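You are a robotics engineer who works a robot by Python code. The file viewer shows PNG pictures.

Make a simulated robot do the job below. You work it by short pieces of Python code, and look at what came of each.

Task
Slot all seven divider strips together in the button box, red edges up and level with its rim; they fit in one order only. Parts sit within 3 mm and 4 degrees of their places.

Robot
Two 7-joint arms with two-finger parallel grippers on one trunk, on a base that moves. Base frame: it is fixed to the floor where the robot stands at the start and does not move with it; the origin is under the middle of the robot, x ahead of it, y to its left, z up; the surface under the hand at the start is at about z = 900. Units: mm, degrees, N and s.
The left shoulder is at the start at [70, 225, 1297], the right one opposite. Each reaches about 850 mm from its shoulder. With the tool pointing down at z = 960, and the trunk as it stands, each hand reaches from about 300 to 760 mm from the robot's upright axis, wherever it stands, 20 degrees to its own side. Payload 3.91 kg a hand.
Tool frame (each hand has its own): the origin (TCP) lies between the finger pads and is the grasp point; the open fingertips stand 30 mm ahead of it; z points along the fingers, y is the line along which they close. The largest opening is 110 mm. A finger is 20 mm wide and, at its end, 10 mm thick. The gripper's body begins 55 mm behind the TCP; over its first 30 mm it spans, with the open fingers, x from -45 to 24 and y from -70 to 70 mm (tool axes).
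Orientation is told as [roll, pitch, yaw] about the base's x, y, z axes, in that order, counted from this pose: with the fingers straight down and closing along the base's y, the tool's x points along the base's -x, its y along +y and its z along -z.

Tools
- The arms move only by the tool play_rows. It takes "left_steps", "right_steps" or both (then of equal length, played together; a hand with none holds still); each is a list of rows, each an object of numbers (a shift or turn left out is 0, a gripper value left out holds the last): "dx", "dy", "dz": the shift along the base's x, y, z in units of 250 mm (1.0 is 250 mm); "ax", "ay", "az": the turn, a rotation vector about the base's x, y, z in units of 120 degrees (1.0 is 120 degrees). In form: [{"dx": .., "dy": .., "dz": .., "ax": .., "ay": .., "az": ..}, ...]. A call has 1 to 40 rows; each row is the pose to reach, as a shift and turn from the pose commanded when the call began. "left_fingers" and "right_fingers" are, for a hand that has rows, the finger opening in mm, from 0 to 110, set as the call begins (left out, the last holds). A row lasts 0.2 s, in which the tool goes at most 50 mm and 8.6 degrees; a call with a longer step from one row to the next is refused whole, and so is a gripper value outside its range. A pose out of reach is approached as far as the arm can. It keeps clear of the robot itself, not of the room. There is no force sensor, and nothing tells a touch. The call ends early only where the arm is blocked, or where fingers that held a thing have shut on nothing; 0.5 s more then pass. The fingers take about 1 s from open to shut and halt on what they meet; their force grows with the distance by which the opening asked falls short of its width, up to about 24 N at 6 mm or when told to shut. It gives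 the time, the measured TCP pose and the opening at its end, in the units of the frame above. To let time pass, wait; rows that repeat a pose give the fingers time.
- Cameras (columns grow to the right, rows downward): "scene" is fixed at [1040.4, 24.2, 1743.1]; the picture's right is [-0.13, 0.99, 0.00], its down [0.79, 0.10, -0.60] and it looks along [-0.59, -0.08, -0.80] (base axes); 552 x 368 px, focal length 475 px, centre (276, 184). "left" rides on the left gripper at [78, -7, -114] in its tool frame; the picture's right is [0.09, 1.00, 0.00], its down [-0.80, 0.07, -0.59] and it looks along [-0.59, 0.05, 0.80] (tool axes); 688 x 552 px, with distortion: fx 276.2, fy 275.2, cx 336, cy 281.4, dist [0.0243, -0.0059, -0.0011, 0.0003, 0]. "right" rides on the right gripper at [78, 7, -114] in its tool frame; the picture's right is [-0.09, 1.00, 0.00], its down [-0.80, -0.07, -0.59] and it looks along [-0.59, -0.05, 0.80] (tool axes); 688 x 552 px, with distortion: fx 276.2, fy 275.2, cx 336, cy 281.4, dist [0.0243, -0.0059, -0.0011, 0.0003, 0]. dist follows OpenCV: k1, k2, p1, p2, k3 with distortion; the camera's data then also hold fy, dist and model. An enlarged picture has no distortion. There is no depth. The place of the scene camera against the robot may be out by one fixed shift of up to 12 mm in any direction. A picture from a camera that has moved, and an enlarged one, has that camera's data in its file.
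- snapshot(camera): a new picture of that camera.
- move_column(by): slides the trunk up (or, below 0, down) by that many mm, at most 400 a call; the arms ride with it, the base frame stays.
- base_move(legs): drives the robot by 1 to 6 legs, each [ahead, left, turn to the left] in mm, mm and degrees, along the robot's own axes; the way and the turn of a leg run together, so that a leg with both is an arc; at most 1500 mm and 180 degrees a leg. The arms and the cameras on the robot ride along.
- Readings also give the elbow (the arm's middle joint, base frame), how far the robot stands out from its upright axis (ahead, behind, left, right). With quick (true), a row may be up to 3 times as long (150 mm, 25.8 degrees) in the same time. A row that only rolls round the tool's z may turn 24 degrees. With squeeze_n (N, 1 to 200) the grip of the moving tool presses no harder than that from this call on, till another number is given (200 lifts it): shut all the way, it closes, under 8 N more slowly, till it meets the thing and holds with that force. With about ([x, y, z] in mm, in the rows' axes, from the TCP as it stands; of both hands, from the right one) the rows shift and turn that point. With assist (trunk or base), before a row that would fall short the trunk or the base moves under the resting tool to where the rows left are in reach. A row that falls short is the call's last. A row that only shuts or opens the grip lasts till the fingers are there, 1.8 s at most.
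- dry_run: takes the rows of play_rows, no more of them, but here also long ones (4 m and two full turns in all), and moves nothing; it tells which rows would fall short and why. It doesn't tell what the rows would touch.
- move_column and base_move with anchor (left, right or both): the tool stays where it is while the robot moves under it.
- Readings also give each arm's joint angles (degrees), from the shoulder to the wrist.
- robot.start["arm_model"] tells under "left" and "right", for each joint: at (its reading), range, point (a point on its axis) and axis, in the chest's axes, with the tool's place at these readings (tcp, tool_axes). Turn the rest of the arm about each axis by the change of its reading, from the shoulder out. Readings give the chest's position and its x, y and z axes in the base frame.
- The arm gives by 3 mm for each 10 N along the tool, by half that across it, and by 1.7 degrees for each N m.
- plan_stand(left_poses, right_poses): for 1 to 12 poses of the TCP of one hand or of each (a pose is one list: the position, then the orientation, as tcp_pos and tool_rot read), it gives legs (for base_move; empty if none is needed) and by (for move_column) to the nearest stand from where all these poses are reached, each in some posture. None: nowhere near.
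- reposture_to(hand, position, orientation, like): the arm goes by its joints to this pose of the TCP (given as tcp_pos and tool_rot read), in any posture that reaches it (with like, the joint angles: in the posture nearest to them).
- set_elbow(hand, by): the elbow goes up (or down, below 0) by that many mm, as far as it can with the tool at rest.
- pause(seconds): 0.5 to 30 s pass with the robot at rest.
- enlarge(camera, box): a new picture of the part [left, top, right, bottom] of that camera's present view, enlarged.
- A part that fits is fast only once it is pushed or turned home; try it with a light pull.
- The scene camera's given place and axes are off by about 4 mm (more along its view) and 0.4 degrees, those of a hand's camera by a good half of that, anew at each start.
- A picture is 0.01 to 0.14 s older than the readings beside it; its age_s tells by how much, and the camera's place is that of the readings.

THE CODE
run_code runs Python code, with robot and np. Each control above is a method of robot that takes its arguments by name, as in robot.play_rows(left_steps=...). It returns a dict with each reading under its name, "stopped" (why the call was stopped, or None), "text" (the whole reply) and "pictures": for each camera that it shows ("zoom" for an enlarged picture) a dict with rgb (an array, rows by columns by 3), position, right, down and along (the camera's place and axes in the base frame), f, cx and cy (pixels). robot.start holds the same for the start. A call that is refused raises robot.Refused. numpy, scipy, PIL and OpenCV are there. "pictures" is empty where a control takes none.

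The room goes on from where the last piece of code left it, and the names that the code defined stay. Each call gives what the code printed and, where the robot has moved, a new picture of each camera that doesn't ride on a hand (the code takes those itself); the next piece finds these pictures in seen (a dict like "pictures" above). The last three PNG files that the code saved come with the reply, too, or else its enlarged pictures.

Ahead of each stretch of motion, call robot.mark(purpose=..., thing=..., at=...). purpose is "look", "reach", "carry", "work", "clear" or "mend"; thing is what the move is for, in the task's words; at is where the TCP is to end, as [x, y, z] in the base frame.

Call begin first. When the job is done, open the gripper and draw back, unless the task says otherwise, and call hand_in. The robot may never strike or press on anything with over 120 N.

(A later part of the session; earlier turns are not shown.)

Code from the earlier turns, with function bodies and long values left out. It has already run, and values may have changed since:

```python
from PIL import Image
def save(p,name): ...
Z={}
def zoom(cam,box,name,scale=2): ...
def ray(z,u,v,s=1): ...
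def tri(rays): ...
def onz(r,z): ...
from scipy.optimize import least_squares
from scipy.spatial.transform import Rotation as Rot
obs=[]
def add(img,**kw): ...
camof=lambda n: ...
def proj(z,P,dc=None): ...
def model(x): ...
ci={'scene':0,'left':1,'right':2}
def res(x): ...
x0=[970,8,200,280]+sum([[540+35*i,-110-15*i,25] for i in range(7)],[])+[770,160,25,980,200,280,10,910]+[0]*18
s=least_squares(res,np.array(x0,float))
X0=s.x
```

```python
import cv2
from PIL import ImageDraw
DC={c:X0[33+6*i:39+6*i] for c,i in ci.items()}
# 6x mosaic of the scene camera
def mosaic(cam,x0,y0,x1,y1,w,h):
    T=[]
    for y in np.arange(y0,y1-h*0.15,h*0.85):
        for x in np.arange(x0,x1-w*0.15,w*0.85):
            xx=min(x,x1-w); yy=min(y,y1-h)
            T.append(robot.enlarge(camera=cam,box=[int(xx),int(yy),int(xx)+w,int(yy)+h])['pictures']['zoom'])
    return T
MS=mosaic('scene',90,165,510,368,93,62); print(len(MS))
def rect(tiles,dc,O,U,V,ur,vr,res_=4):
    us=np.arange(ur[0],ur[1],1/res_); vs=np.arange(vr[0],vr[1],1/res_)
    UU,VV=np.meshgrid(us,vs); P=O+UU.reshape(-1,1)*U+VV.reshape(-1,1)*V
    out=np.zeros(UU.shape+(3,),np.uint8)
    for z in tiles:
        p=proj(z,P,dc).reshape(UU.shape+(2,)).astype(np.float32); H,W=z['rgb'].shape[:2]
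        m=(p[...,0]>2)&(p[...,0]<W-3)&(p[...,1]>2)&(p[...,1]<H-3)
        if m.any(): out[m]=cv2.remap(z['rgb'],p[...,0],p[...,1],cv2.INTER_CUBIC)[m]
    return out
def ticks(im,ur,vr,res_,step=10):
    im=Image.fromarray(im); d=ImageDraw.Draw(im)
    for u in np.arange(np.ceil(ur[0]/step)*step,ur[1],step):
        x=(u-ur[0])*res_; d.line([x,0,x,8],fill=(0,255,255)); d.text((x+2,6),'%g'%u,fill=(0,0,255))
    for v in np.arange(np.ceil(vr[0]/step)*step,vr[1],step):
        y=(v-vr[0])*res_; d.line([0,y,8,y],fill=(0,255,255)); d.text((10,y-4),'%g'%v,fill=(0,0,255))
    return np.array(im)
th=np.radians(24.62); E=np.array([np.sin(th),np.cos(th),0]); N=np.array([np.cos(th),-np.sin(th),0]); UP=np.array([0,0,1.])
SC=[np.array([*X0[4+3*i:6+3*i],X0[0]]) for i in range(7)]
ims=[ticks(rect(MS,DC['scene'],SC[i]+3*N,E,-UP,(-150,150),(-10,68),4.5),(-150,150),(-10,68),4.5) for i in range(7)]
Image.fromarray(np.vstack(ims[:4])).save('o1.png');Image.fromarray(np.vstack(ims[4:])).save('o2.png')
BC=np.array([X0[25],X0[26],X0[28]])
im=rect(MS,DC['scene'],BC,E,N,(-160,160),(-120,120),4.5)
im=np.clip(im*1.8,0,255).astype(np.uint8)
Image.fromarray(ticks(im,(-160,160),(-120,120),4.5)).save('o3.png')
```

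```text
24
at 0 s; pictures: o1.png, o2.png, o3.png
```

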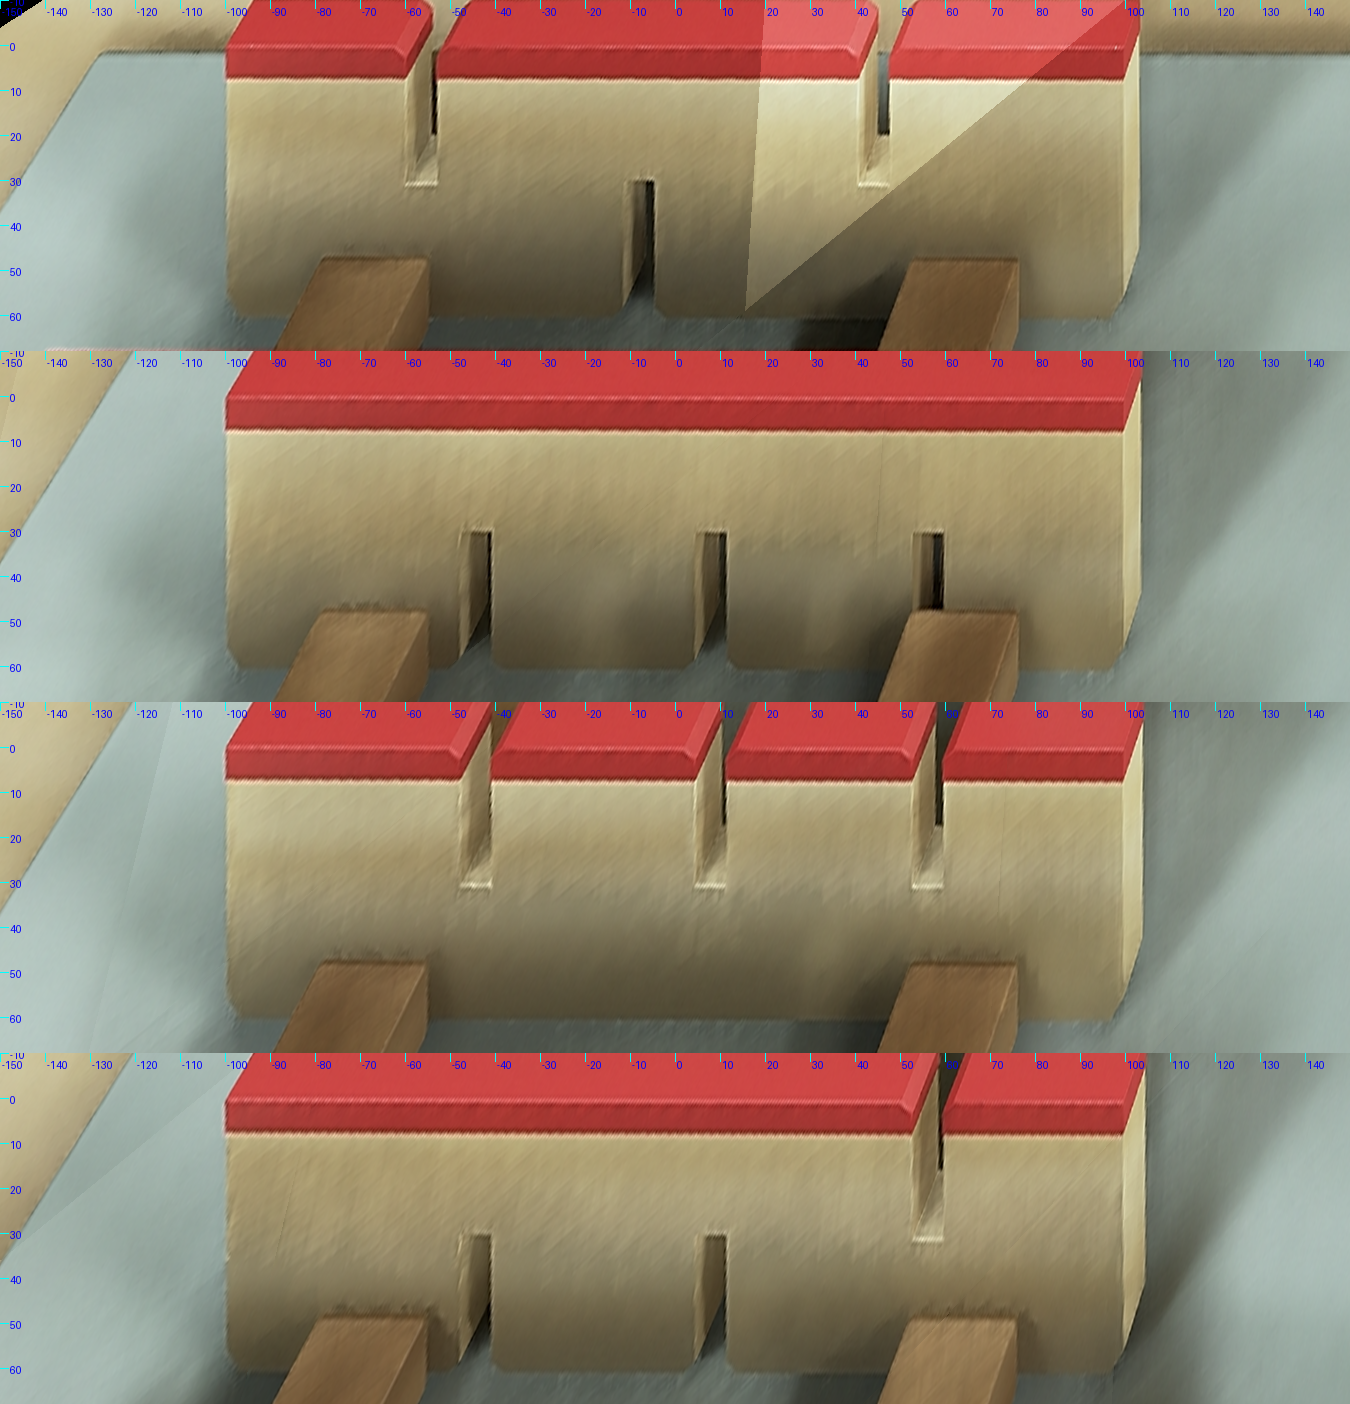

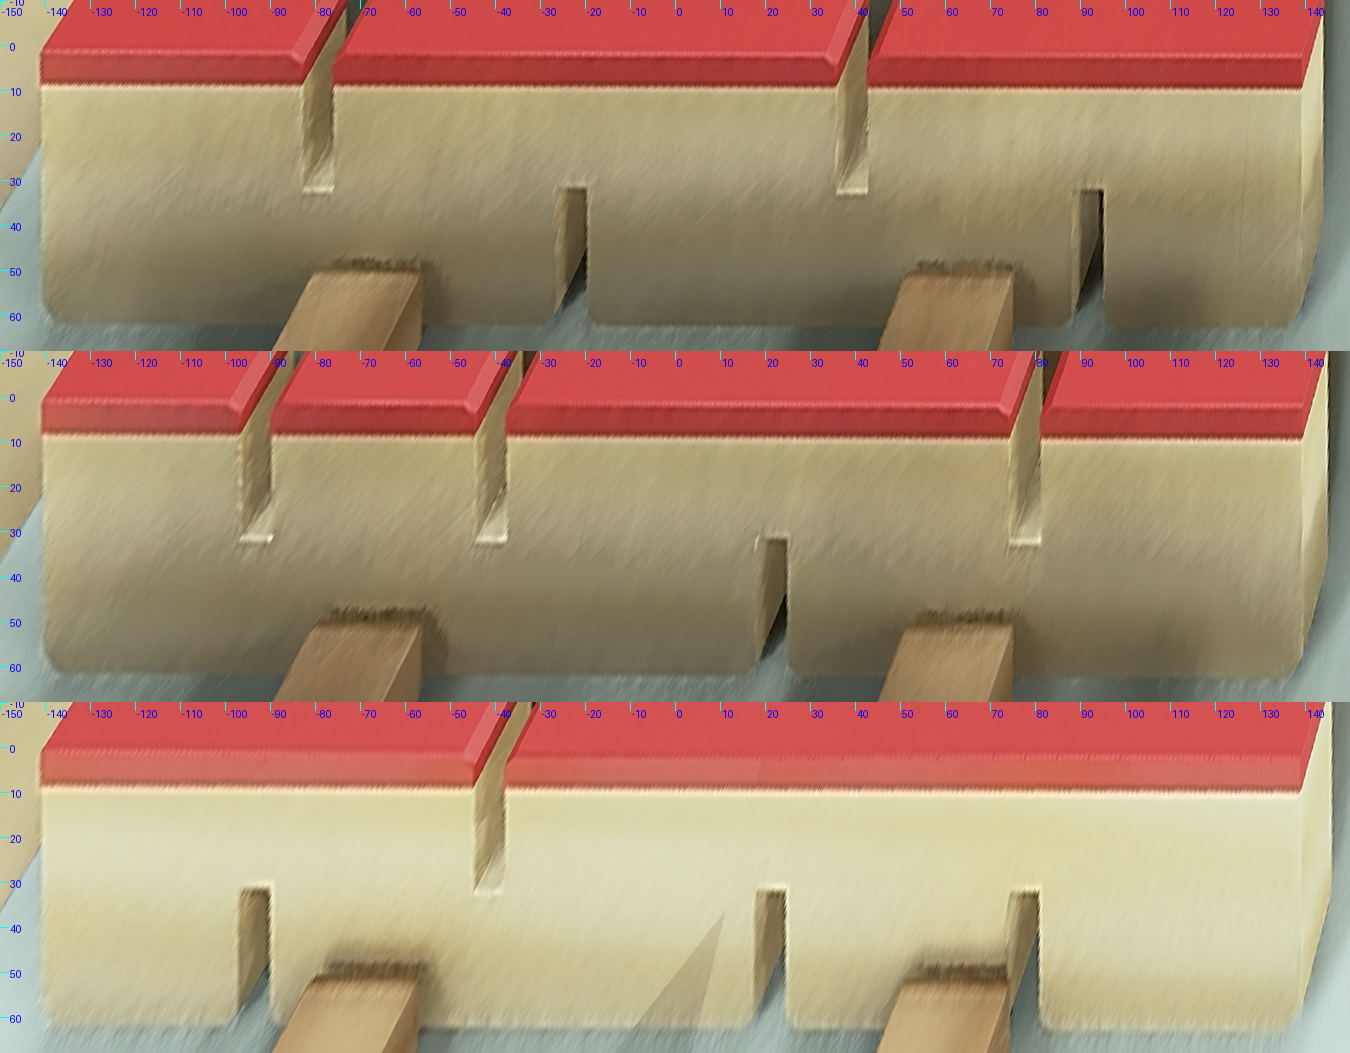

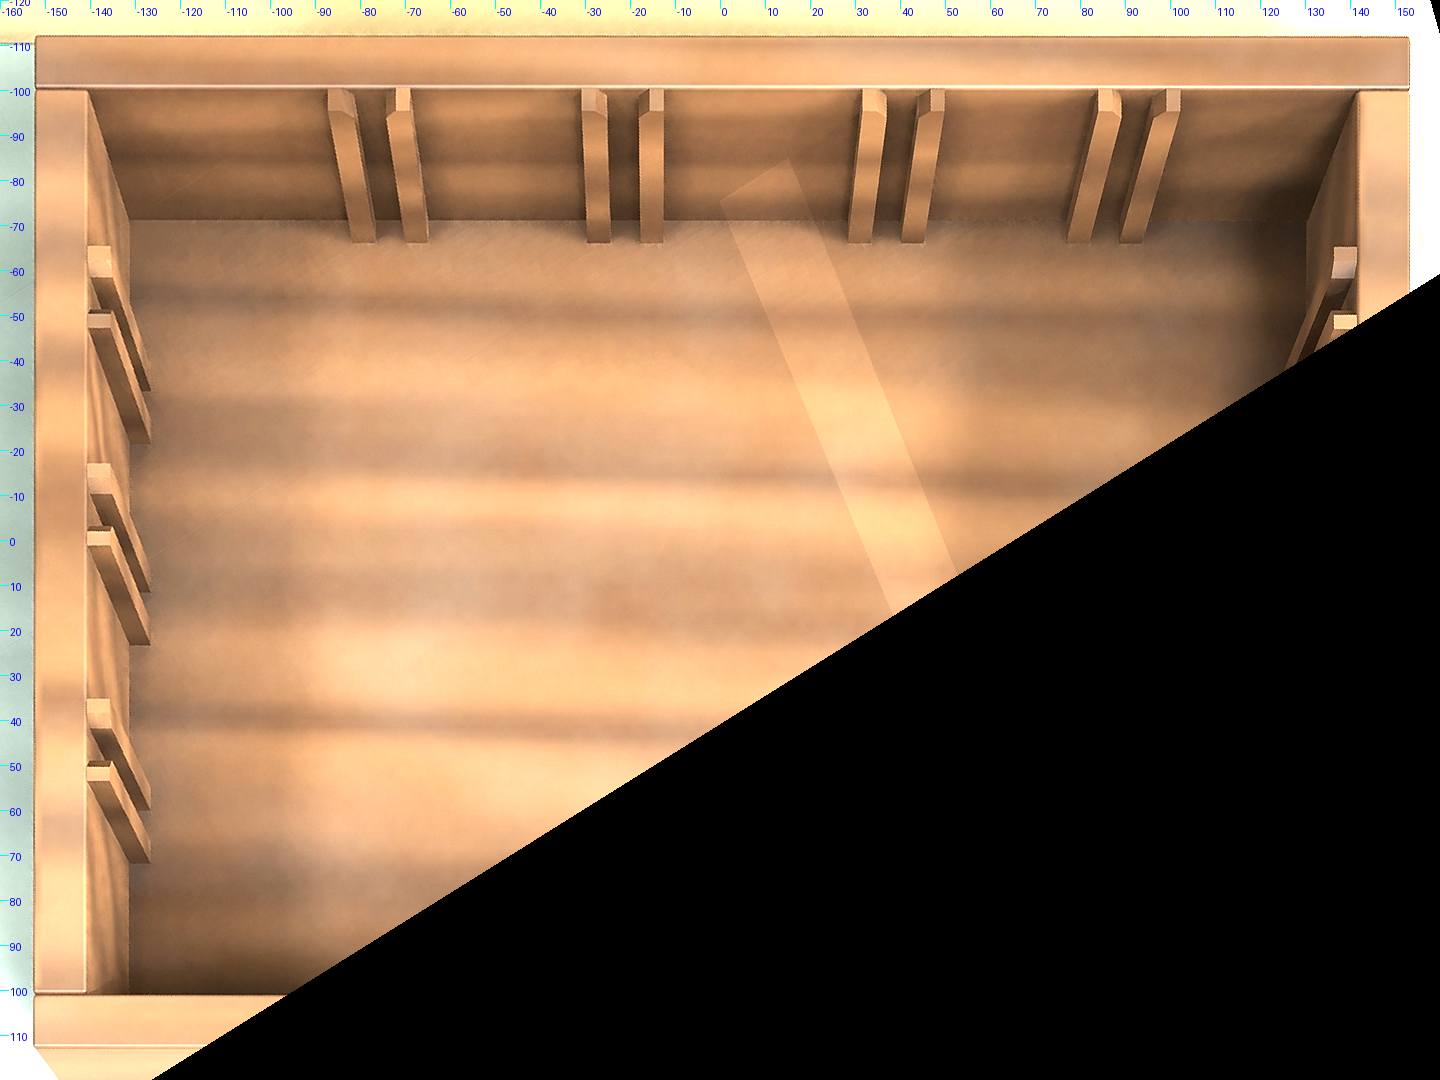

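```python
zoom('right',[230,0,500,216],'r2',1)
zoom('left',[130,0,400,216],'l3',1)
zoom('scene',[220,130,400,260],'s4',1)
def EN(p): return np.array([p@E,p@N,p[2]])
print([EN(c) for c in SC],EN(BC))
ES=[-78.5,-22.2,40.2,92.5]; NS=[-56.5,-8.3,44.1]
poses=[[*SC[0][:2],958,0,0,-114.6],[*SC[6][:2],958,0,0,-114.6],[*SC[6][:2],1060,0,0,-114.6],[*SC[5][:2],958,0,0,65.4],[*(BC+92.5*E+18*N)[:2],970,0,0,155.4],[*(BC-78*E+18*N)[:2],970,0,0,155.4],[*(BC+44*N)[:2],970,0,0,65.4]]
print(robot.plan_stand(left_poses=[[float(a) for a in p] for p in poses])['text'])
```

```text
r2 {'f': 709.3, 'cx': 270.9, 'cy': 711.5} (548, 688, 3)
l3 {'f': 710.8, 'cx': 523.7, 'cy': 712.4} (548, 688, 3)
s4 {'f': 1345.6, 'cx': 179.8, 'cy': 152.9} (368, 552, 3)
[array([106.01, 515.03, 966.56]), array([105.94, 555.22, 966.56]), array([105.99, 595.56, 966.56]), array([105.79, 635.66, 966.56]), array([105.91, 675.51, 966.56]), array([105.76, 715.92, 966.56]), array([105.93, 756.2 , 966.56])] [472.77 635.96 978.28]
legs: [[150.0, 0.0, 0.0], [0.0, 0.0, -60.0]]
by: 0.0
at 0 s; pictures: scene, r2.png, l3.png, s4.png
```

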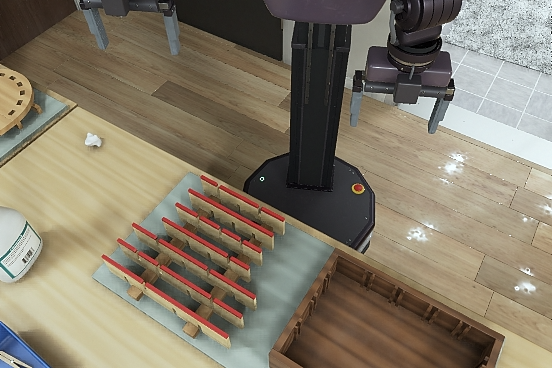

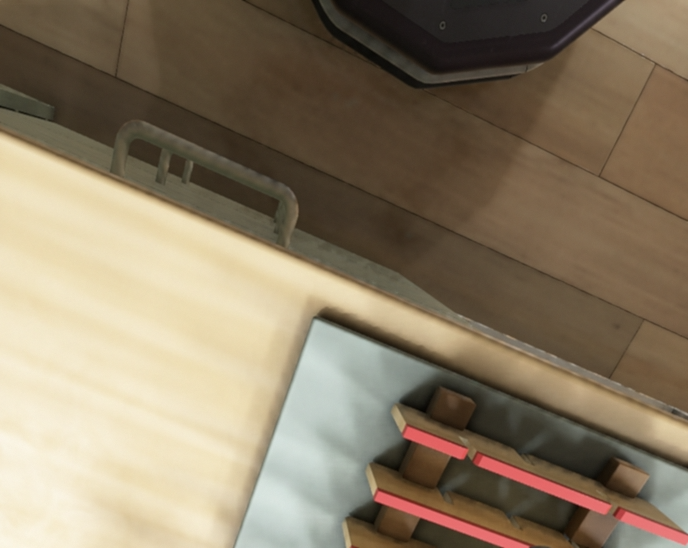

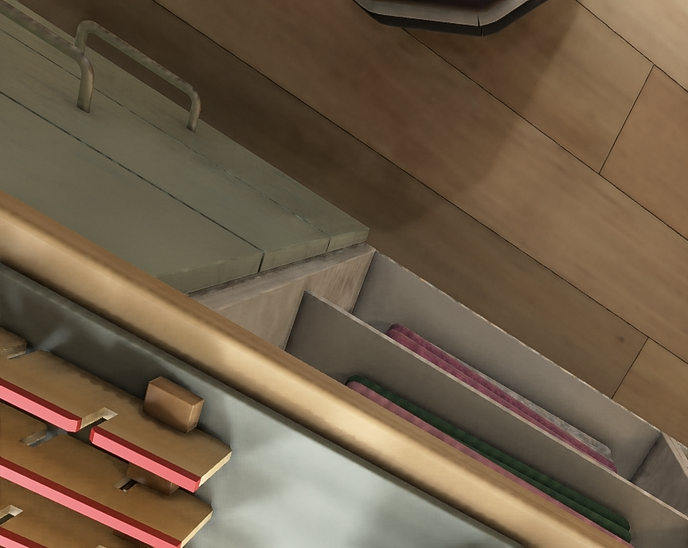

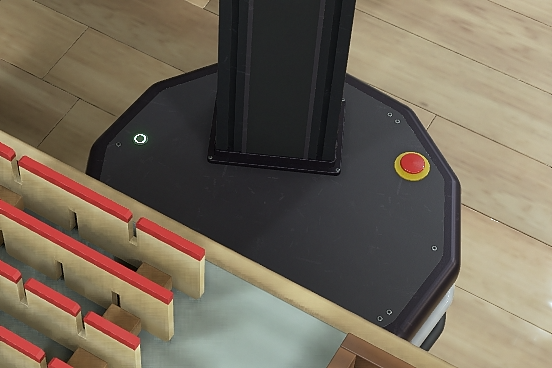

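```python
for nm,pts in (('r2',[(100,172),(400,293),(650,405)]),('l3',[(10,198),(300,360),(600,535)]),('s4',[(50,155),(300,293)])):
    print(nm,[EN(onz(ray(Z[nm],*p),893)) for p in pts])
print('base',tri([ray(Z['r2'],420,87),ray(Z['l3'],385,25)]),tri([ray(Z['r2'],520,75),ray(Z['l3'],482,35)]))
for zz in (30,150,250): print(zz,onz(ray(Z['r2'],420,87),zz),onz(ray(Z['r2'],545,62),zz),onz(ray(Z['r2'],325,30),zz),onz(ray(Z['l3'],482,35),zz))
print('handle',[EN(onz(ray(Z['r2'],215,155),zz)) for zz in (850,750,500)])
AM=robot.start['arm_model']['left']
q0=np.array(AM['at']);RNG=np.array(AM['range']);PT=np.array(AM['point']);AX=np.array(AM['axis']);AX/=np.linalg.norm(AX,axis=1)[:,None]
TA=np.array(AM['tool_axes']).T; TP=np.array(AM['tcp'])
def rod(a,t):
    K=np.array([[0,-a[2],a[1]],[a[2],0,-a[0]],[-a[1],a[0],0]]);return np.eye(3)+np.sin(t)*K+(1-np.cos(t))*K@K
def fk(q):
    R=np.eye(3);t=np.zeros(3);pts=[]
    for i in range(7):
        pts.append(R@PT[i]+t)
        Ri=rod(AX[i],np.radians(q[i]-q0[i])); t=R@(PT[i]-Ri@PT[i])+t; R=R@Ri
    return R@TP+t,R@TA,np.array(pts)
R0=np.diag([-1.,1,-1])
def Rz(a): return rod([0,0,1],np.radians(a))
def toolR(rpy): return Rot.from_euler('xyz',rpy,degrees=True).as_matrix()@R0
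print(fk(q0))
q=q0.copy();q[3]=2;print(np.linalg.norm(fk(q)[2][5]-PT[1]))
for a in (10,20,30,40,60):
    q[3]=a;print(a,np.linalg.norm(fk(q)[2][5]-PT[1]))
```

```text
r2 [array([-197.38,  457.71,  893.  ]), array([-13.76, 454.28, 893.  ]), array([170.29, 456.7 , 893.  ])]
l3 [array([ 69.66, 455.83, 893.  ]), array([220.09, 455.06, 893.  ]), array([423.07, 458.21, 893.  ])]
s4 [array([ 31.34, 453.39, 893.  ]), array([259.5 , 458.78, 893.  ])]
base (array([260.45, -60.35,  88.99]), [6.43, 6.43]) (array([263.33,  64.94, 129.16]), [7.0, 7.0])
30 [249.74 -49.48  30.  ] [238.08 126.86  30.  ] [ 177.94 -183.89   30.  ] [258.21  58.6   30.  ]
150 [258.57 -69.47 150.  ] [247.94  91.33 150.  ] [ 193.1  -192.03  150.  ] [272.85  65.09 150.  ]
250 [265.93 -86.12 250.  ] [256.15  61.72 250.  ] [ 205.73 -198.81  250.  ] [285.06  70.5  250.  ]
handle [array([-141.95,  428.54,  850.  ]), array([-148.71,  427.68,  750.  ]), array([-165.63,  425.55,  500.  ])]
(array([484.6, 136.3, -75.4]), array([[-1.  ,  0.  ,  0.01],
       [ 0.  ,  1.  , -0.  ],
       [-0.01, -0.  , -1.  ]]), array([[ 65.1, 155.7,   0.4],
       [ 65.1, 225.7,   0.3],
       [123.6, 265.5,  56. ],
       [271.9, 342.1, 184.9],
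       [443.2, 113.7, 173.8],
       [483.3, 136.4, 114.6],
       [483.7, 136.4,  59.6]]))
598.4940573754426
10 599.1120449411194
20 595.8451783230155
30 588.1161261985825
40 575.9866247666939
60 538.9502943664443
at 0 s; pictures: none, as the robot has not moved
```

```python
def jac(q):
    R=np.eye(3);t=np.zeros(3);P=[];A=[]
    for i in range(7):
        P.append(R@PT[i]+t);A.append(R@AX[i])
        Ri=rod(AX[i],np.radians(q[i]-q0[i])); t=R@(PT[i]-Ri@PT[i])+t; R=R@Ri
    p=R@TP+t;A=np.array(A);P=np.array(P)
    return p,R@TA,np.vstack([np.cross(A,p-P).T/300,A.T])
MID=RNG.mean(1);HALF=(RNG[:,1]-RNG[:,0])/2
def ik(q,p,R,it=25,ns=1.0):
    q=q.copy()
    for k in range(it):
        pp,RR,J=jac(q); e=np.r_[(p-pp)/300,Rot.from_matrix(R@RR.T).as_rotvec()]
        Jp=J.T@np.linalg.inv(J@J.T+1e-4*np.eye(6))
        g=(np.exp(-(q-RNG[:,0])/15)-np.exp(-(RNG[:,1]-q)/15))*0.15*ns*(k<it-3)
        dq=Jp@e+(np.eye(7)-Jp@J)@g
        dq*=min(1,0.2/max(np.abs(dq).max(),1e-9)); q=np.clip(q+np.degrees(dq),RNG[:,0],RNG[:,1])
    return q,np.linalg.norm(e)
def W(e,n,z): return e*E+n*N+z*UP
def bx(e,n,z): return BC+e*E+n*N+z*UP
def test(E0,N0,h,zc,seq,verbose=False):
    B=W(E0,N0,zc)+Rz(h)@[4,-1,0]; q=q0.copy(); p,_,_=fk(q); yaw=0; out=[]
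    for nm,P,y in seq:
        p1=Rz(-h)@(P-B); y1=y-24.62-h
        for s_ in np.linspace(0,1,7)[1:]:
            q,e=ik(q,p+(p1-p)*s_,Rz(yaw+(y1-yaw)*s_)@R0,it=10)
        p,yaw=p1,y1; m=np.minimum(q-RNG[:,0],RNG[:,1]-q).min()
        if e>0.01: m=-e*100
        out.append(m)
        if verbose: print(nm,q.round(0),round(m),fk(q)[2][3].round(0))
    return np.array(out)
g=lambda i:SC[i-1]-8*UP
seqA=[('g3',g(3),-270),('p3',bx(-22,18,-8),-180),('g6',g(6),-270),('p6',bx(5,-8,-8),-90),('g1',g(1),-90),('p1',bx(92,18,-8),-180),('g5',g(5),-90),('p5',bx(5,44,-8),-90),('g4',g(4),-270),('p4',bx(-78,18,-8),-180),('g7',g(7),-90),('p7',bx(5,-56,-8),-270),('g2',g(2),-270),('p2',bx(40,18,-8),-180)]
import time;t0=time.time()
test(110,120,-24.6,1297,seqA,True);print(time.time()-t0)
for h in (0,-24.6,-45):
  for E0 in (30,110,190):
    print(h,E0,test(E0,120,h,1297,seqA).round(0))
print(robot.dry_run(left_steps=[dict(dz=-0.5,az=-0.75),dict(dz=-1,az=-1.5),dict(dz=-1,az=-2.25)]))
```

```text
g3 [ 113.   -3. -137.   89.  -42.   24.  -87.] 10 [345. 195. 104.]
p3 [ 103.   48. -123.   81.  -68.   12.  -57.] 16 [277. 436.  37.]
g6 [  95.  -11. -130.   44.  -63.   32. -119.] 12 [357. 155.  14.]
p6 [  99.   56. -116.   85.  -72.    7.   29.] 12 [247. 464.  22.]
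g1 [ 100.    9. -116.  102.  -65.    5.   92.] 19 [361. 256.  46.]
p1 [ 104.   52. -130.   68.  -66.   18.  -74.] 17 [257. 454.  36.]
g5 [  93.   -1. -115.   58.  -70.   16.   61.] 14 [365. 200.  10.]
p5 [ 102.   44. -126.   71.  -67.   17.   27.] 17 [289. 423.  36.]
g4 [ 103.   -0. -126.   75.  -58.   21. -103.] 21 [360. 209.  56.]
p4 [ 102.   43. -122.   84.  -68.   11.  -49.] 16 [294. 416.  39.]
g7 [  90.  -21. -147.   24.  -51.   55.   66.] -16 [341. 108. -15.]
p7 [ 114.   60. -135.   99.  -65.    8. -145.] 12 [218. 479.  54.]
g2 [ 100.    8. -117.   94.  -64.    9.  -94.] 20 [361. 249.  46.]
p2 [ 102.   52. -123.   74.  -69.   13.  -67.] 15 [261. 452.  30.]
0.2358074188232422
0 30 [ -4.  11. -61.  11.  16. -57. -46. -42. -13.  15. -76.   6.  11. -24.]
0 110 [-36.  16. -87.  12.   2.  -3. -76.  -1. -51.  15. -91.   6.  -7.  16.]
0 190 [ -72.   16. -113.   13.  -37.    9. -107.    8.  -86.   12. -102.    8.  -51.   15.]
-24.6 30 [10. 14. 21. 11. 18. 16. 14. 16. 22. 15. 13. 13. 19. 13.]
-24.6 110 [ 10.  16.  12.  12.  19.  17.  14.  17.  21.  16. -16.  12.  20.  15.]
-24.6 190 [  6.  18. -16.  13.  17.  16.   3.  19.   8.  17. -67.  10.  16.  16.]
-45 30 [11.  6. 16.  5.  8.  6.  9.  6. 15.  6. 13.  3.  7.  6.]
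-45 110 [11.  6. 18.  5. 14.  6. 13.  7. 19.  8. 14.  3. 15.  6.]
-45 190 [11.  9. 20.  6. 18.  6. 14. 10. 23. 11. 14.  4. 18.  7.]
{'stopped': None, 'text': 'every row is in reach', 'every row is in reach': '', 'pictures': {}}
at 0 s; pictures: scene
```

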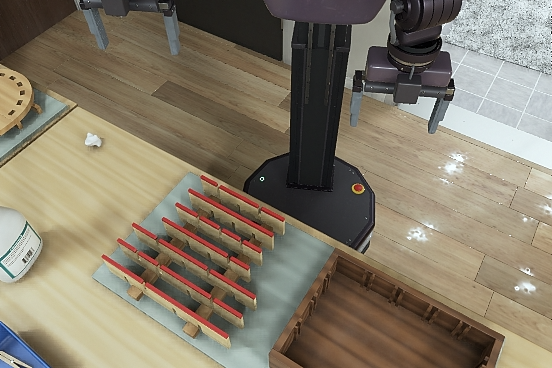

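```python
for zc in (1220,1297,1350):
  for E0 in (20,45,70):
    for N0 in (105,125):
        print(zc,E0,N0,test(E0,N0,-24.6,zc,seqA).round(0))
def dry_virtual(E0,N0,h,seq):
    p0=np.array(robot.start['left_tcp_pos']);rows=[]
    for nm,P,y in seq:
        p=Rz(-h)@(P-W(E0,N0,0))-p0; rows.append(dict(dx=p[0]/250,dy=p[1]/250,dz=p[2]/250,az=(y-24.62-h)/120))
    return robot.dry_run(left_steps=rows)['text']
def expand(seq,y0=0):
    o=[];pp=None
    for nm,P,y in seq:
        k=int(abs(y-y0)//90)
        for j in range(1,k): o.append((nm,(P if pp is None else pp+(P-pp)*j/k)+100*UP,y0+(y-y0)*j/k))
        o+=[(nm,P+100*UP,y),(nm,P,y),(nm,P+100*UP,y)];y0=y;pp=P
    return o
for a in (0,4,8,10): print(dry_virtual(40,120,-24.6,expand(seqA[a:a+4])))
```

```text
1220 20 105 [10.  9. 17.  6. 18.  9. 13. 10. 20. 10. 11.  8. 19.  7.]
1220 20 125 [11.  8. 19.  5. 18.  8. 14.  9. 21.  9. 12.  5. 19.  7.]
1220 45 105 [10.  9. 16.  6. 19.  9. 13. 10. 20. 11.  5.  8. 19.  8.]
1220 45 125 [11.  9. 19.  6. 19.  8. 14. 10. 21. 10. 12.  6. 19.  7.]
1220 70 105 [11. 10. 15.  7. 20. 10. 13. 11. 20. 12. -4. 10. 20.  9.]
1220 70 125 [12. 10. 18.  6. 20.  9. 14. 11. 21. 11. 12.  7. 20.  8.]
1297 20 105 [ 9. 15. 20. 11. 18. 15. 13. 16. 21. 15.  7. 11. 19. 14.]
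1297 20 125 [10. 14. 21. 11. 18. 16. 14. 16. 22. 15. 13. 11. 19. 13.]
1297 45 105 [ 9. 15. 19. 11. 18. 16. 13. 16. 21. 15.  0. 12. 19. 14.]
1297 45 125 [10. 15. 21. 11. 18. 16. 14. 16. 22. 15. 13. 13. 19. 14.]
1297 70 105 [  9.  15.  17.  11.  19.  16.  13.  17.  21.  16. -17.  12.  19.  14.]
1297 70 125 [10. 15. 20. 11. 19. 17. 14. 16. 22. 16. 10. 13. 19. 14.]
1350 20 105 [ 9. 19. 20. 14. 17. 16. 13. 20. 21. 18. -9. 12. 20. 18.]
1350 20 125 [ 9. 19. 22. 15. 17. 19. 14. 20. 22. 18. 15. 11. 19. 18.]
1350 45 105 [  9.  19.  19.  14.  18.  18.  13.  20.  21.  18. -24.  13.  20.  18.]
1350 45 125 [ 9. 19. 22. 15. 18. 20. 14. 20. 22. 18. 11. 14. 19. 18.]
1350 70 105 [  9.  19.  14.  14.  18.  18.  13.  20.  21.  18. -38.  13.  20.  18.]
1350 70 125 [ 9. 19. 19. 15. 18. 20. 14. 20. 22. 19.  1. 13. 19. 18.]
every row is in reach
every row is in reach
every row is in reach
every row is in reach
at 0 s; pictures: scene
```

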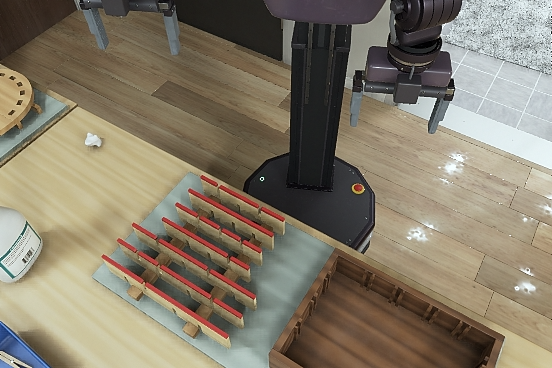

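```python
robot.mark(purpose='reach',thing='divider strips',at=[636,-97,1218])
st=robot.base_move(legs=[[132,13,-24.6]]);print(st['text'])
r=robot.snapshot(camera='left'); save(r['pictures']['left'],'l.png');print(r['text'])
r=robot.snapshot(camera='right'); save(r['pictures']['right'],'r.png')
```

```text
t: 2.2
left_tcp_pos: [639.5, -98.6, 1217.3]
left_tool_rot: [0.1, 0.2, -24.3]
left_opening: 110.0
left_joint angles: [133.3, 26.0, -116.3, 93.1, -83.8, 37.7, 150.0]
left_elbow: [524.6, 181.0, 1482.8]
right_tcp_pos: [403.4, -450.5, 1276.5]
right_tool_rot: [0.0, 0.3, -24.4]
right_opening: 110.0
right_joint angles: [-11.6, 144.9, 29.1, 107.5, -75.9, 52.6, 135.2]
right_elbow: [97.5, -426.7, 1540.4]
trunk travel left (down, up): [-792.0, 148.0]
robot x, y, heading: [131.7, -14.5, -24.4]
stands out: [548.0, 265.0, 416.0, 470.0]
chest position: [137.5, -18.2, 1297.7]
chest axes: [[0.9107, -0.4131, -0.0052], [0.4131, 0.9107, 0.0009], [0.0044, -0.0029, 1.0]]
taken
at 2 s; pictures: scene, l.png, r.png
```

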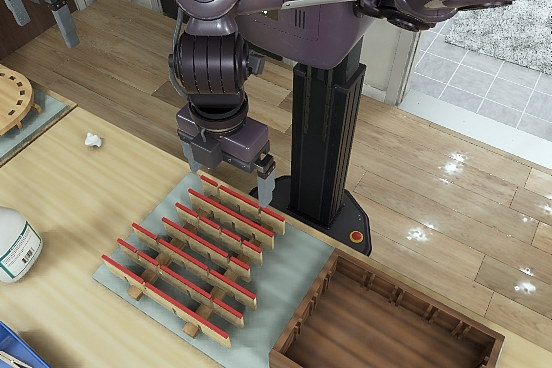

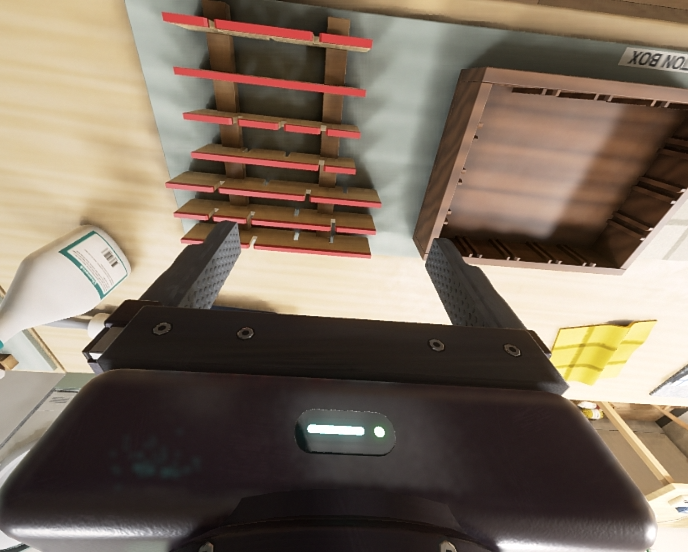

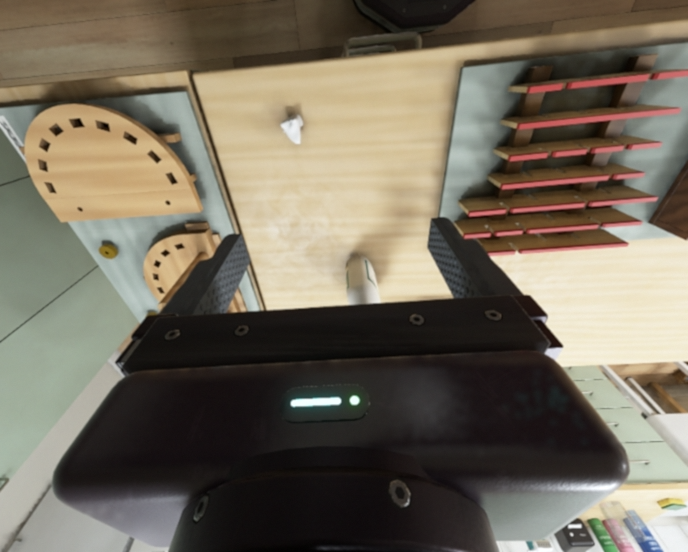

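```python
from scipy.ndimage import map_coordinates
def grab(cam='left',region=(0,0,688,330),w=200,h=160):
    T=mosaic(cam,*region,w,h); return T
def mkview(cam,T,st=None,sig=(0.3,0.05)):
    z=T[0]; R=np.array([z['right'],z['down'],z['along']]); U,_,Vt=np.linalg.svd(R); R=U@Vt
    v=dict(cam=cam,T=T,o=np.array(z['position'],float),R=R,sig=sig,d=np.zeros(6))
    if st is not None: v['tcp']=np.array(st['left_tcp_pos'],float); v['rpy']=np.array(st['left_tool_rot'],float)
    return v
def campose(v,dc=None,d=None):
    dc=DC[v['cam']] if dc is None else dc; d=v['d'] if d is None else d
    t=dc+d; return v['o']+v['R'].T@t[:3], Rot.from_rotvec(np.radians(t[3:])).as_matrix()@v['R']
def nproj(o,R,P):
    q=(np.atleast_2d(P)-o)@R.T; return q[:,:2]/q[:,2:3]
def sample(v,xy):
    # xy (n,m,2) normalised coords -> rgb, each row from its best tile
    n=len(xy); out=np.full(xy.shape[:2]+(3,),np.nan); best=np.full(n,1.5); idx=np.full(n,-1)
    for k,z in enumerate(v['T']):
        H,W_=z['rgb'].shape[:2]; u=xy[...,0]*z['f']+z['cx']; w=xy[...,1]*z['f']+z['cy']
        m=np.minimum(np.minimum(u,W_-1-u),np.minimum(w,H-1-w)).min(1); m=np.where(m>1.5,np.minimum(m,50)+z['f'],0); s=m>best; best[s]=m[s]; idx[s]=k
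    for k,z in enumerate(v['T']):
        s=idx==k
        if s.any():
            u=xy[s][...,0]*z['f']+z['cx']+PO; w=xy[s][...,1]*z['f']+z['cy']+PO
            out[s]=np.stack([map_coordinates(z['rgb'][...,c].astype(float),[w,u],order=1) for c in range(3)],-1)
    return out
PO=-0.5
NOTCH={1:[-56.5,44.1],2:[],3:[-44.1,8.3,56.5],4:[56.5],5:[-78.5,40.2],6:[-92.5,-40.2,78.5],7:[-40.2]}
def frame(th):
    t=np.radians(th); return np.array([[np.sin(t),np.cos(t),0],[np.cos(t),-np.sin(t),0],[0,0,1.]]).T  # cols e,n,up
G=dict(zt=X0[0],T=6.0,Ls=200.,Ll=280.,hb=7.0,bx=BC[0],by=BC[1],bth=24.62,zr=BC[2],W=201.,L=282.,t=11.7)
for i in range(1,8): G[f'x{i}'],G[f'y{i}'],G[f'th{i}']=X0[4+3*(i-1):7+3*(i-1)]
def strip_pts(G,i,loc):
    L=G['Ls'] if i<5 else G['Ll']
    return np.array([G[f'x{i}'],G[f'y{i}'],G['zt']])+(loc*[L/2,G['T']/2,G['hb']])@frame(G[f'th{i}']).T
def box_pts(G,loc):
    p=np.stack([loc[:,0]*G['L']/2+loc[:,2]*G['t'],loc[:,1]*G['W']/2+loc[:,3]*G['t'],0*loc[:,0]],1)
    return np.array([G['bx'],G['by'],G['zr']])+p@frame(G['bth']).T
def pts(G,obj,loc): return box_pts(G,loc) if obj=='box' else strip_pts(G,obj,loc)
def strip_sil(i,c,L):
    # c: camera in strip-local mm; returns loc, tangent step
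    vis={(0,1):c[0]>L/2,(0,-1):c[0]<-L/2,(1,1):c[1]>3,(1,-1):c[1]<-3,(2,0):True,(2,-1):False}
    out=[]
    for s in (1,-1):
        for zz in (0,-1):
            if vis[(1,s)]!=vis[(2,zz)]:
                for u in np.arange(-L/2+4,L/2-3,5):
                    if all(abs(u-k)>8 for k in NOTCH[i]): out.append(([u/L*2,s,zz],[.001,0,0],[u/L*2,0,-.5]))
            if vis[(0,s)]!=vis[(2,zz)]:
                for u in (-.5,-.25,0,.25,.5): out.append(([s,u,zz],[0,.01,0],[s*.9,0,-.5]))
        for s2 in (1,-1):
            if vis[(0,s)]!=vis[(1,s2)]:
                for u in (-.3,-.5,-.7): out.append(([s,s2,u],[0,0,.01],[s*.9,0,-.5]))
    return [np.array(a,float) for a in zip(*out)]
def redness(rgb): return (rgb[...,0]-rgb[...,1])-0.9*np.abs(rgb[...,1]-rgb[...,2])
def find_red(v,o,R,P,P2,Pin,rad):
    a=nproj(o,R,P);t=nproj(o,R,P2)-a;t/=np.linalg.norm(t,axis=1)[:,None];n=np.stack([-t[:,1],t[:,0]],1)
    n*=np.sign(((a-nproj(o,R,Pin))*n).sum(1))[:,None]
    f=v['T'][0]['f']; ss=np.arange(-rad-5,rad+5.01,.5); rgb=sample(v,a[:,None]+n[:,None]*ss[None,:,None]/f)
    ok=np.zeros(len(a),bool);off=np.zeros(len(a));front=((P-o)@R[2])>10
    for k in range(len(a)):
        if np.isnan(rgb[k]).any() or not front[k]: continue
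        r=redness(rgb[k]); rn=r/(rgb[k,:,0]+10)
        c=[j for j in range(10,len(ss)-10) if rn[j]>.22>=rn[j+1] and rn[j-6]>.27 and rn[j+7]<.17]
        if not c: continue
        j=min(c,key=lambda j:abs(ss[j])); g=np.linalg.norm(np.diff(rgb[k],axis=0),axis=1)[j-4:j+5]**2
        off[k]=((ss[j-4:j+5]+.25)*g).sum()/g.sum(); ok[k]=True
    return ok,a+n*off[:,None]/f,n
def find_edge(v,o,R,P,P2,rad,thr=5):
    a=nproj(o,R,P);t=nproj(o,R,P2)-a;t/=np.linalg.norm(t,axis=1)[:,None];n=np.stack([-t[:,1],t[:,0]],1)
    f=v['T'][0]['f']; ss=np.arange(-rad-2,rad+2.01,.5)
    rgb=np.mean([sample(v,(a+t*dd/f)[:,None]+n[:,None]*ss[None,:,None]/f) for dd in(-2,0,2)],0)
    ok=np.zeros(len(a),bool);off=np.zeros(len(a));front=((P-o)@R[2])>10
    for k in range(len(a)):
        if np.isnan(rgb[k]).any() or not front[k]: continue
        g=np.linalg.norm(np.diff(rgb[k],axis=0),axis=1); j=np.argmax(g)
        if j<3 or j>len(g)-4 or g[j]<thr: continue
        w=g[j-3:j+4]**2; off[k]=((ss[j-3:j+4]+.25)*w).sum()/w.sum(); ok[k]=True
    return ok,a+n*off[:,None]/f,n
def box_loc():
    out=[]
    for s in (1,-1):
        for oo in (0,1):
            for u in np.arange(-136,137,4.):
                if oo or all(abs(u-k)>12 for k in ES): out.append(([u/141,s,0,s*oo],[.001,0,0,0]))
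            for u in np.arange(-96,97,4.):
                if oo or all(abs(u-k)>12 for k in NS): out.append(([s,u/100.5,s*oo,0],[0,.001,0,0]))
    return [np.array(a,float) for a in zip(*out)]
def free(v,m):
    if v['cam']=='scene': return np.ones(len(m),bool)
    u=m[:,0]*276+336;w=m[:,1]*276+281
    return w<(290+ (u-130)*0.075 if v['cam']=='left' else 290)
def measure(v,objs,rad):
    o,R=campose(v); M=[]
    for obj in objs:
        if obj=='box':
            loc,dl=box_loc(); ok,m,n=find_edge(v,o,R,pts(G,obj,loc),pts(G,obj,loc+dl),rad)
        else:
            c=frame(G[f'th{obj}']).T@(o-[G[f'x{obj}'],G[f'y{obj}'],G['zt']]); loc,dl,li=strip_sil(obj,c,200 if obj<5 else 280)
            ok,m,n=find_red(v,o,R,pts(G,obj,loc),pts(G,obj,loc+dl),pts(G,obj,li),rad)
        ok&=free(v,m)
        if ok.any(): M.append((obj,loc[ok],m[ok],n[ok]))
    v['M']=M
def vres(v,G,dc=None,d=None):
    o,R=campose(v,dc,d); f=min(v['T'][0]['f'],1500)
    return np.concatenate([((nproj(o,R,pts(G,obj,loc))-m)*n).sum(1)*f for obj,loc,m,n in v['M']])
def rob(r,c=1.0): return np.sign(r)*c*np.sqrt(np.log1p((r/c)**2))
def fitview(v,objs,rads=(14,7,3)):
    for rad in rads:
        measure(v,objs,rad)
        s=least_squares(lambda d:np.r_[rob(vres(v,G,d=d),rad/3),d/[5,5,5,1,1,1]],v['d']); v['d']=s.x
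    r=vres(v,G); return v['d'],len(r),np.median(np.abs(r))
def bundle(VS):
    keys=list(G); cams=['scene','left','right']; nk=len(keys)
    def f(x):
        g=dict(zip(keys,x)); dc={c:x[nk+6*i:nk+6*i+6] for i,c in enumerate(cams)}; r=[]
        for i,v in enumerate(VS):
            d=x[nk+18+6*i:nk+24+6*i]; r+=[rob(vres(v,g,dc[v['cam']],d),.7)/1.2,d/np.repeat(v['sig'],3)]
        r+=[dc['scene']/[7,7,8,.4,.4,.4],dc['left']/[2,2,3,.3,.3,.3],dc['right']/[2,2,3,.3,.3,.3]]
        return np.concatenate(r)
    x=np.r_[[G[k] for k in keys],np.concatenate([DC[c] for c in cams]),np.concatenate([v['d'] for v in VS])]
    s=least_squares(f,x,x_scale='jac',max_nfev=25); x=s.x; sd=np.sqrt(np.diag(np.linalg.pinv(s.jac.T@s.jac)))
    G.update(dict(zip(keys,x)))
    for i,c in enumerate(cams): DC[c]=x[nk+6*i:nk+6*i+6]; print(c,DC[c],sd[nk+6*i:nk+6*i+6])
    for i,v in enumerate(VS):
        v['d']=x[nk+18+6*i:nk+24+6*i]; r=vres(v,G); print(i,v['cam'],v['d'],len(r),round(np.median(np.abs(r)),2))
    print({k:(round(float(G[k]),2),round(float(sd[i]),2)) for i,k in enumerate(keys)})
def pano(v,xr=(-1.22,1.28),yr=(-1.03,.2),f=560):
    xs=np.arange(xr[0],xr[1],1/f);ys=np.arange(yr[0],yr[1],1/f);XX,YY=np.meshgrid(xs,ys);out=np.zeros(XX.shape+(3,),np.uint8)
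    for z in sorted(v['T'],key=lambda z:z['f']):
        u=(XX*z['f']+z['cx']+PO).astype(np.float32);w=(YY*z['f']+z['cy']+PO).astype(np.float32);H,W_=z['rgb'].shape[:2]
        m=(u>0)&(u<W_-1)&(w>0)&(w<H-1); out[m]=cv2.remap(z['rgb'],u,w,cv2.INTER_LINEAR)[m]
    return out,(lambda m:(m-[xr[0],yr[0]])*f)
def showM(v,name,**kw):
    im,tp=pano(v,**kw)
    for obj,loc,m,n in v['M']:
        for p in tp(m): cv2.circle(im,(int(round(p[0])),int(round(p[1]))),1,(0,255,0),-1)
    Image.fromarray(im).save(name)
ALL=[1,2,3,4,5,6,7,'box']
vS=mkview('scene',MS,sig=(.01,.001)); vL0=mkview('left',[Z['l1'],Z['l2'],Z['b3']],robot.start,(1,.15)); vR0=mkview('right',[Z['r1'],Z['b2']],None,(1,.15))
vL1=mkview('left',grab(),st); vR1=mkview('right',grab('right',(430,40,688,280)))
VS=[vS,vL0,vR0,vL1,vR1]
t0=time.time()
for v in VS: print(fitview(v,ALL,(8,4,3)))
bundle(VS); print(time.time()-t0)
showM(vL1,'m.png')
```

```text
(array([ 1.68,  0.5 ,  1.31, -0.04,  0.11, -0.03]), 902, np.float64(0.2268474108781197))
(array([ 1.63,  0.3 ,  1.72, -0.16,  0.22,  0.09]), 663, np.float64(0.24711859956636917))
(array([ 0.3 ,  2.05, -0.82, -0.29,  0.09,  0.05]), 571, np.float64(0.3281128142237042))
(array([ 2.2 ,  0.  ,  2.01, -0.07,  0.24,  0.15]), 934, np.float64(0.4981716713958946))
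(array([-1.55,  1.6 ,  0.52, -0.15, -0.08,  0.11]), 636, np.float64(0.28284610981853625))
scene [ 0.27  5.92  8.1  -0.1   0.23 -0.27] [2.49 2.69 3.31 0.08 0.11 0.12]
left [ 0.27 -0.97  2.26 -0.25  0.06  0.08] [1.59 1.45 2.06 0.07 0.1  0.13]
right [-0.1   1.33 -3.62  0.24  0.2   0.08] [1.26 1.37 1.87 0.08 0.11 0.13]
0 scene [ 0.  0.  0. -0.  0. -0.] 902 0.06
1 left [-0.59  0.   -0.06 -0.03 -0.01 -0.03] 663 0.1
2 right [ 0.56 -0.05 -0.26 -0.02  0.01 -0.05] 571 0.12
3 left [ 0.06 -0.02  0.03 -0.    0.    0.  ] 934 0.15
4 right [-0.05  0.03 -0.01  0.01  0.    0.01] 636 0.18
{'zt': (968.76, 2.64), 'T': (6.14, 0.04), 'Ls': (198.66, 0.81), 'Ll': (278.78, 1.14), 'hb': (7.13, 0.09), 'bx': (773.45, 2.63), 'by': (163.04, 2.31), 'bth': (24.75, 0.15), 'zr': (980.62, 2.6), 'W': (201.06, 0.85), 'L': (281.55, 1.21), 't': (11.27, 0.07), 'x1': (511.37, 1.61), 'y1': (-118.68, 1.36), 'th1': (24.73, 0.15), 'x2': (547.75, 1.69), 'y2': (-135.43, 1.38), 'th2': (24.74, 0.15), 'x3': (584.12, 1.78), 'y3': (-152.23, 1.4), 'th3': (24.74, 0.15), 'x4': (620.5, 1.88), 'y4': (-168.98, 1.44), 'th4': (24.74, 0.15), 'x5': (656.88, 1.99), 'y5': (-185.73, 1.48), 'th5': (24.73, 0.15), 'x6': (693.28, 2.11), 'y6': (-202.53, 1.53), 'th6': (24.73, 0.15), 'x7': (729.64, 2.23), 'y7': (-219.25, 1.59), 'th7': (24.75, 0.15)}
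2.017427921295166
at 2 s; pictures: m.png
```

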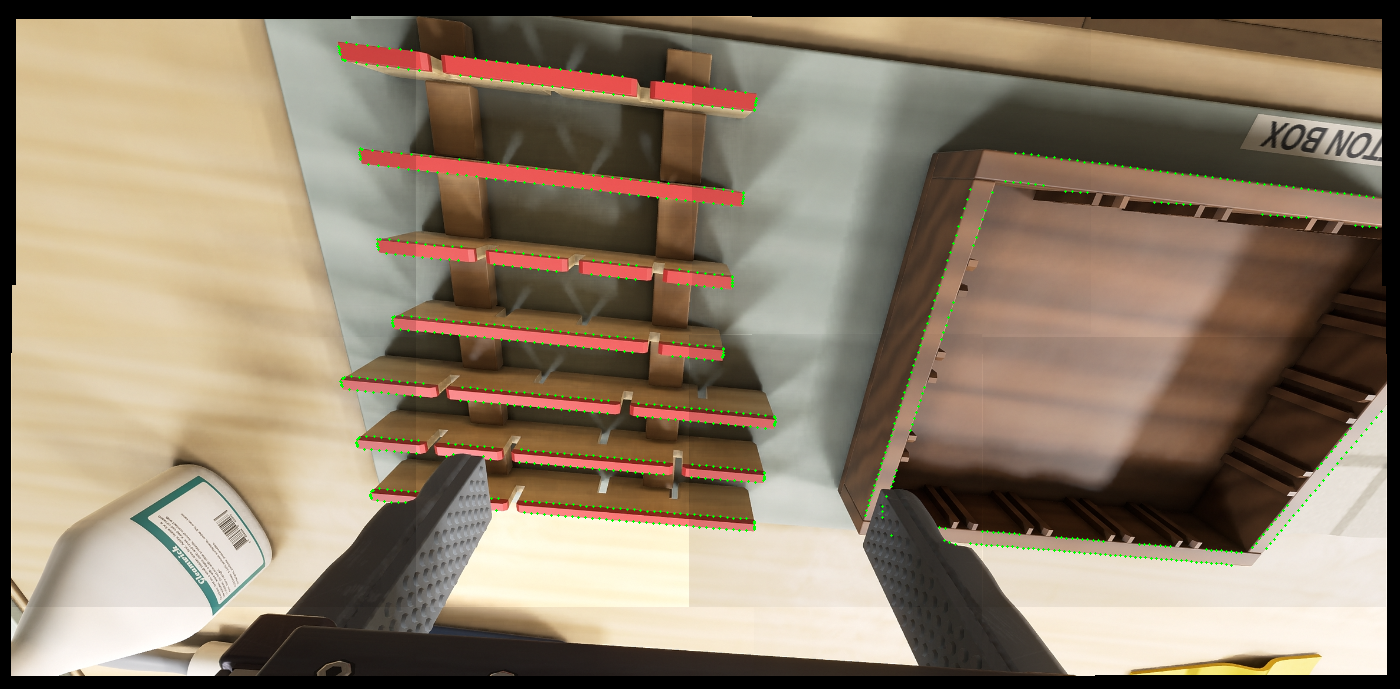

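```python
a5=np.radians(5.0); el=np.arcsin(0.5935)
cr=np.array([np.sin(a5),np.cos(a5),0]); ca=np.array([-np.cos(a5)*np.sin(el),np.sin(a5)*np.sin(el),np.cos(el)]); CT=np.array([cr,np.cross(ca,cr),ca]); CP=np.array([77.6,-6.8,-114.])
def toolpose(v,d=None):
    o,R=campose(v,np.zeros(6),np.zeros(6) if d is None else d); Rt=R.T@CT; return o-Rt@CP,Rt
def rpy(Rt): return Rot.from_matrix(Rt@R0).as_euler('xyz',degrees=True)
for v in (vL0,vL1):
    p,Rt=toolpose(v); print(p,rpy(Rt),v['tcp'],v['rpy'])
def upd():
    global E,N,BC,TH
    TH=G['bth'];F=frame(TH);E,N=F[:,0],F[:,1];BC=np.array([G['bx'],G['by'],G['zr']])
upd()
def sc(i): return np.array([G[f'x{i}'],G[f'y{i}'],G['zt']])
def now():
    r=robot.snapshot(camera='left'); return toolpose(mkview('left',[r['pictures']['left']]))
from scipy.ndimage import gaussian_filter1d
def make_rows(wps,vmax=42,wmax=8.2,blend=12,acc=2.5,dec=3.0):
    # wps: list of (shift xyz, yaw deg, tilt rotvec xy deg) relative to the start
    A=np.array([np.zeros(6)]+[np.r_[w[0],w[1],w[2]] for w in wps])
    cost=lambda D:np.maximum(np.linalg.norm(D[:,:3],axis=1)/vmax,np.linalg.norm(D[:,3:],axis=1)/wmax)
    s=np.r_[0,np.cumsum(cost(np.diff(A,axis=0))+1e-6)]; u=np.linspace(0,s[-1],2000)
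    B=np.stack([np.interp(u,s,A[:,k]) for k in range(6)],1)
    if blend and len(wps)>1:
        sg=blend/vmax/(u[1]-u[0]); Bp=np.vstack([2*B[0]-B[:0:-1],B,2*B[-1]-B[-2::-1]]); B=gaussian_filter1d(Bp,sg,axis=0,truncate=2.5)[1999:3999]
    s=np.r_[0,np.cumsum(cost(np.diff(B,axis=0))+1e-9)]
    for n in range(1,200):
        k=np.arange(n)+.5; vel=np.minimum(1,np.minimum(k/acc,(n-k)/dec))
        if vel.sum()>=s[-1]: break
    t=np.cumsum(vel)/vel.sum()*s[-1]; C=np.stack([np.interp(t,s,B[:,k]) for k in range(6)],1); rows=[]
    for c in C:
        rv=np.degrees((Rot.from_rotvec(np.radians([c[4],c[5],0]))*Rot.from_rotvec([0,0,np.radians(c[3])])).as_rotvec())
        rows.append(dict(dx=c[0]/250,dy=c[1]/250,dz=c[2]/250,ax=rv[0]/120,ay=rv[1]/120,az=rv[2]/120))
    return [{k:float(x) for k,x in r.items()} for r in rows],C
def delta(Rc,Rt,approx):
    D=Rt@Rc.T; y=np.degrees(np.arctan2(D[1,0]-D[0,1],D[0,0]+D[1,1])); y+=360*round((approx-y)/360)
    return y,np.degrees(Rot.from_matrix(D@Rz(-y)).as_rotvec())[:2]
LOG=[]
def play(rows,**kw):
    global st
    st=robot.play_rows(left_steps=rows,**kw); p,Rt=now(); LOG.append((st['left_tcp_pos'],st['left_tool_rot'],p,Rt))
    print('n',len(rows),'t',st['t'],'stopped',st['stopped'],'tcp',st['left_tcp_pos'],st['left_tool_rot'],'open',st['left_opening'],'| cam-derived',p,rpy(Rt),'\n  q',st['left_joint angles'],'chest',st['chest position'])
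    return st
p,Rc=now(); tgt=sc(3)-18*E+65*UP; y,tl=delta(Rc,Rz(-TH-270)@R0,-270)
rows,C=make_rows([(tgt-p,y,tl)]); print(len(rows),y,tl,robot.dry_run(left_steps=rows)['text'])
```

```text
[ 494.65  135.74 1217.33] [-0.03 -0.02 -0.01] [ 493.6  136.1 1217.6] [-0.1 -0.1  0. ]
[ 639.53  -96.87 1216.75] [  0.13   0.2  -24.41] [ 639.5  -98.6 1217.3] [  0.1   0.2 -24.3]
36 -270.3425283097024 [ 0.12 -0.2 ] left hand would fall short: row 24, 25, 26, 27, 28, 29, 30, 31, 32, 33, 34, 35, 36 (row 24: joint 5, 7 at its end (1 is at the shoulder); short by 4.0 mm and 163.0 degrees; another posture of the arm reaches the last pose; with assist the robot looks for a place from which the rows are in reach)
at 2 s; pictures: scene
```

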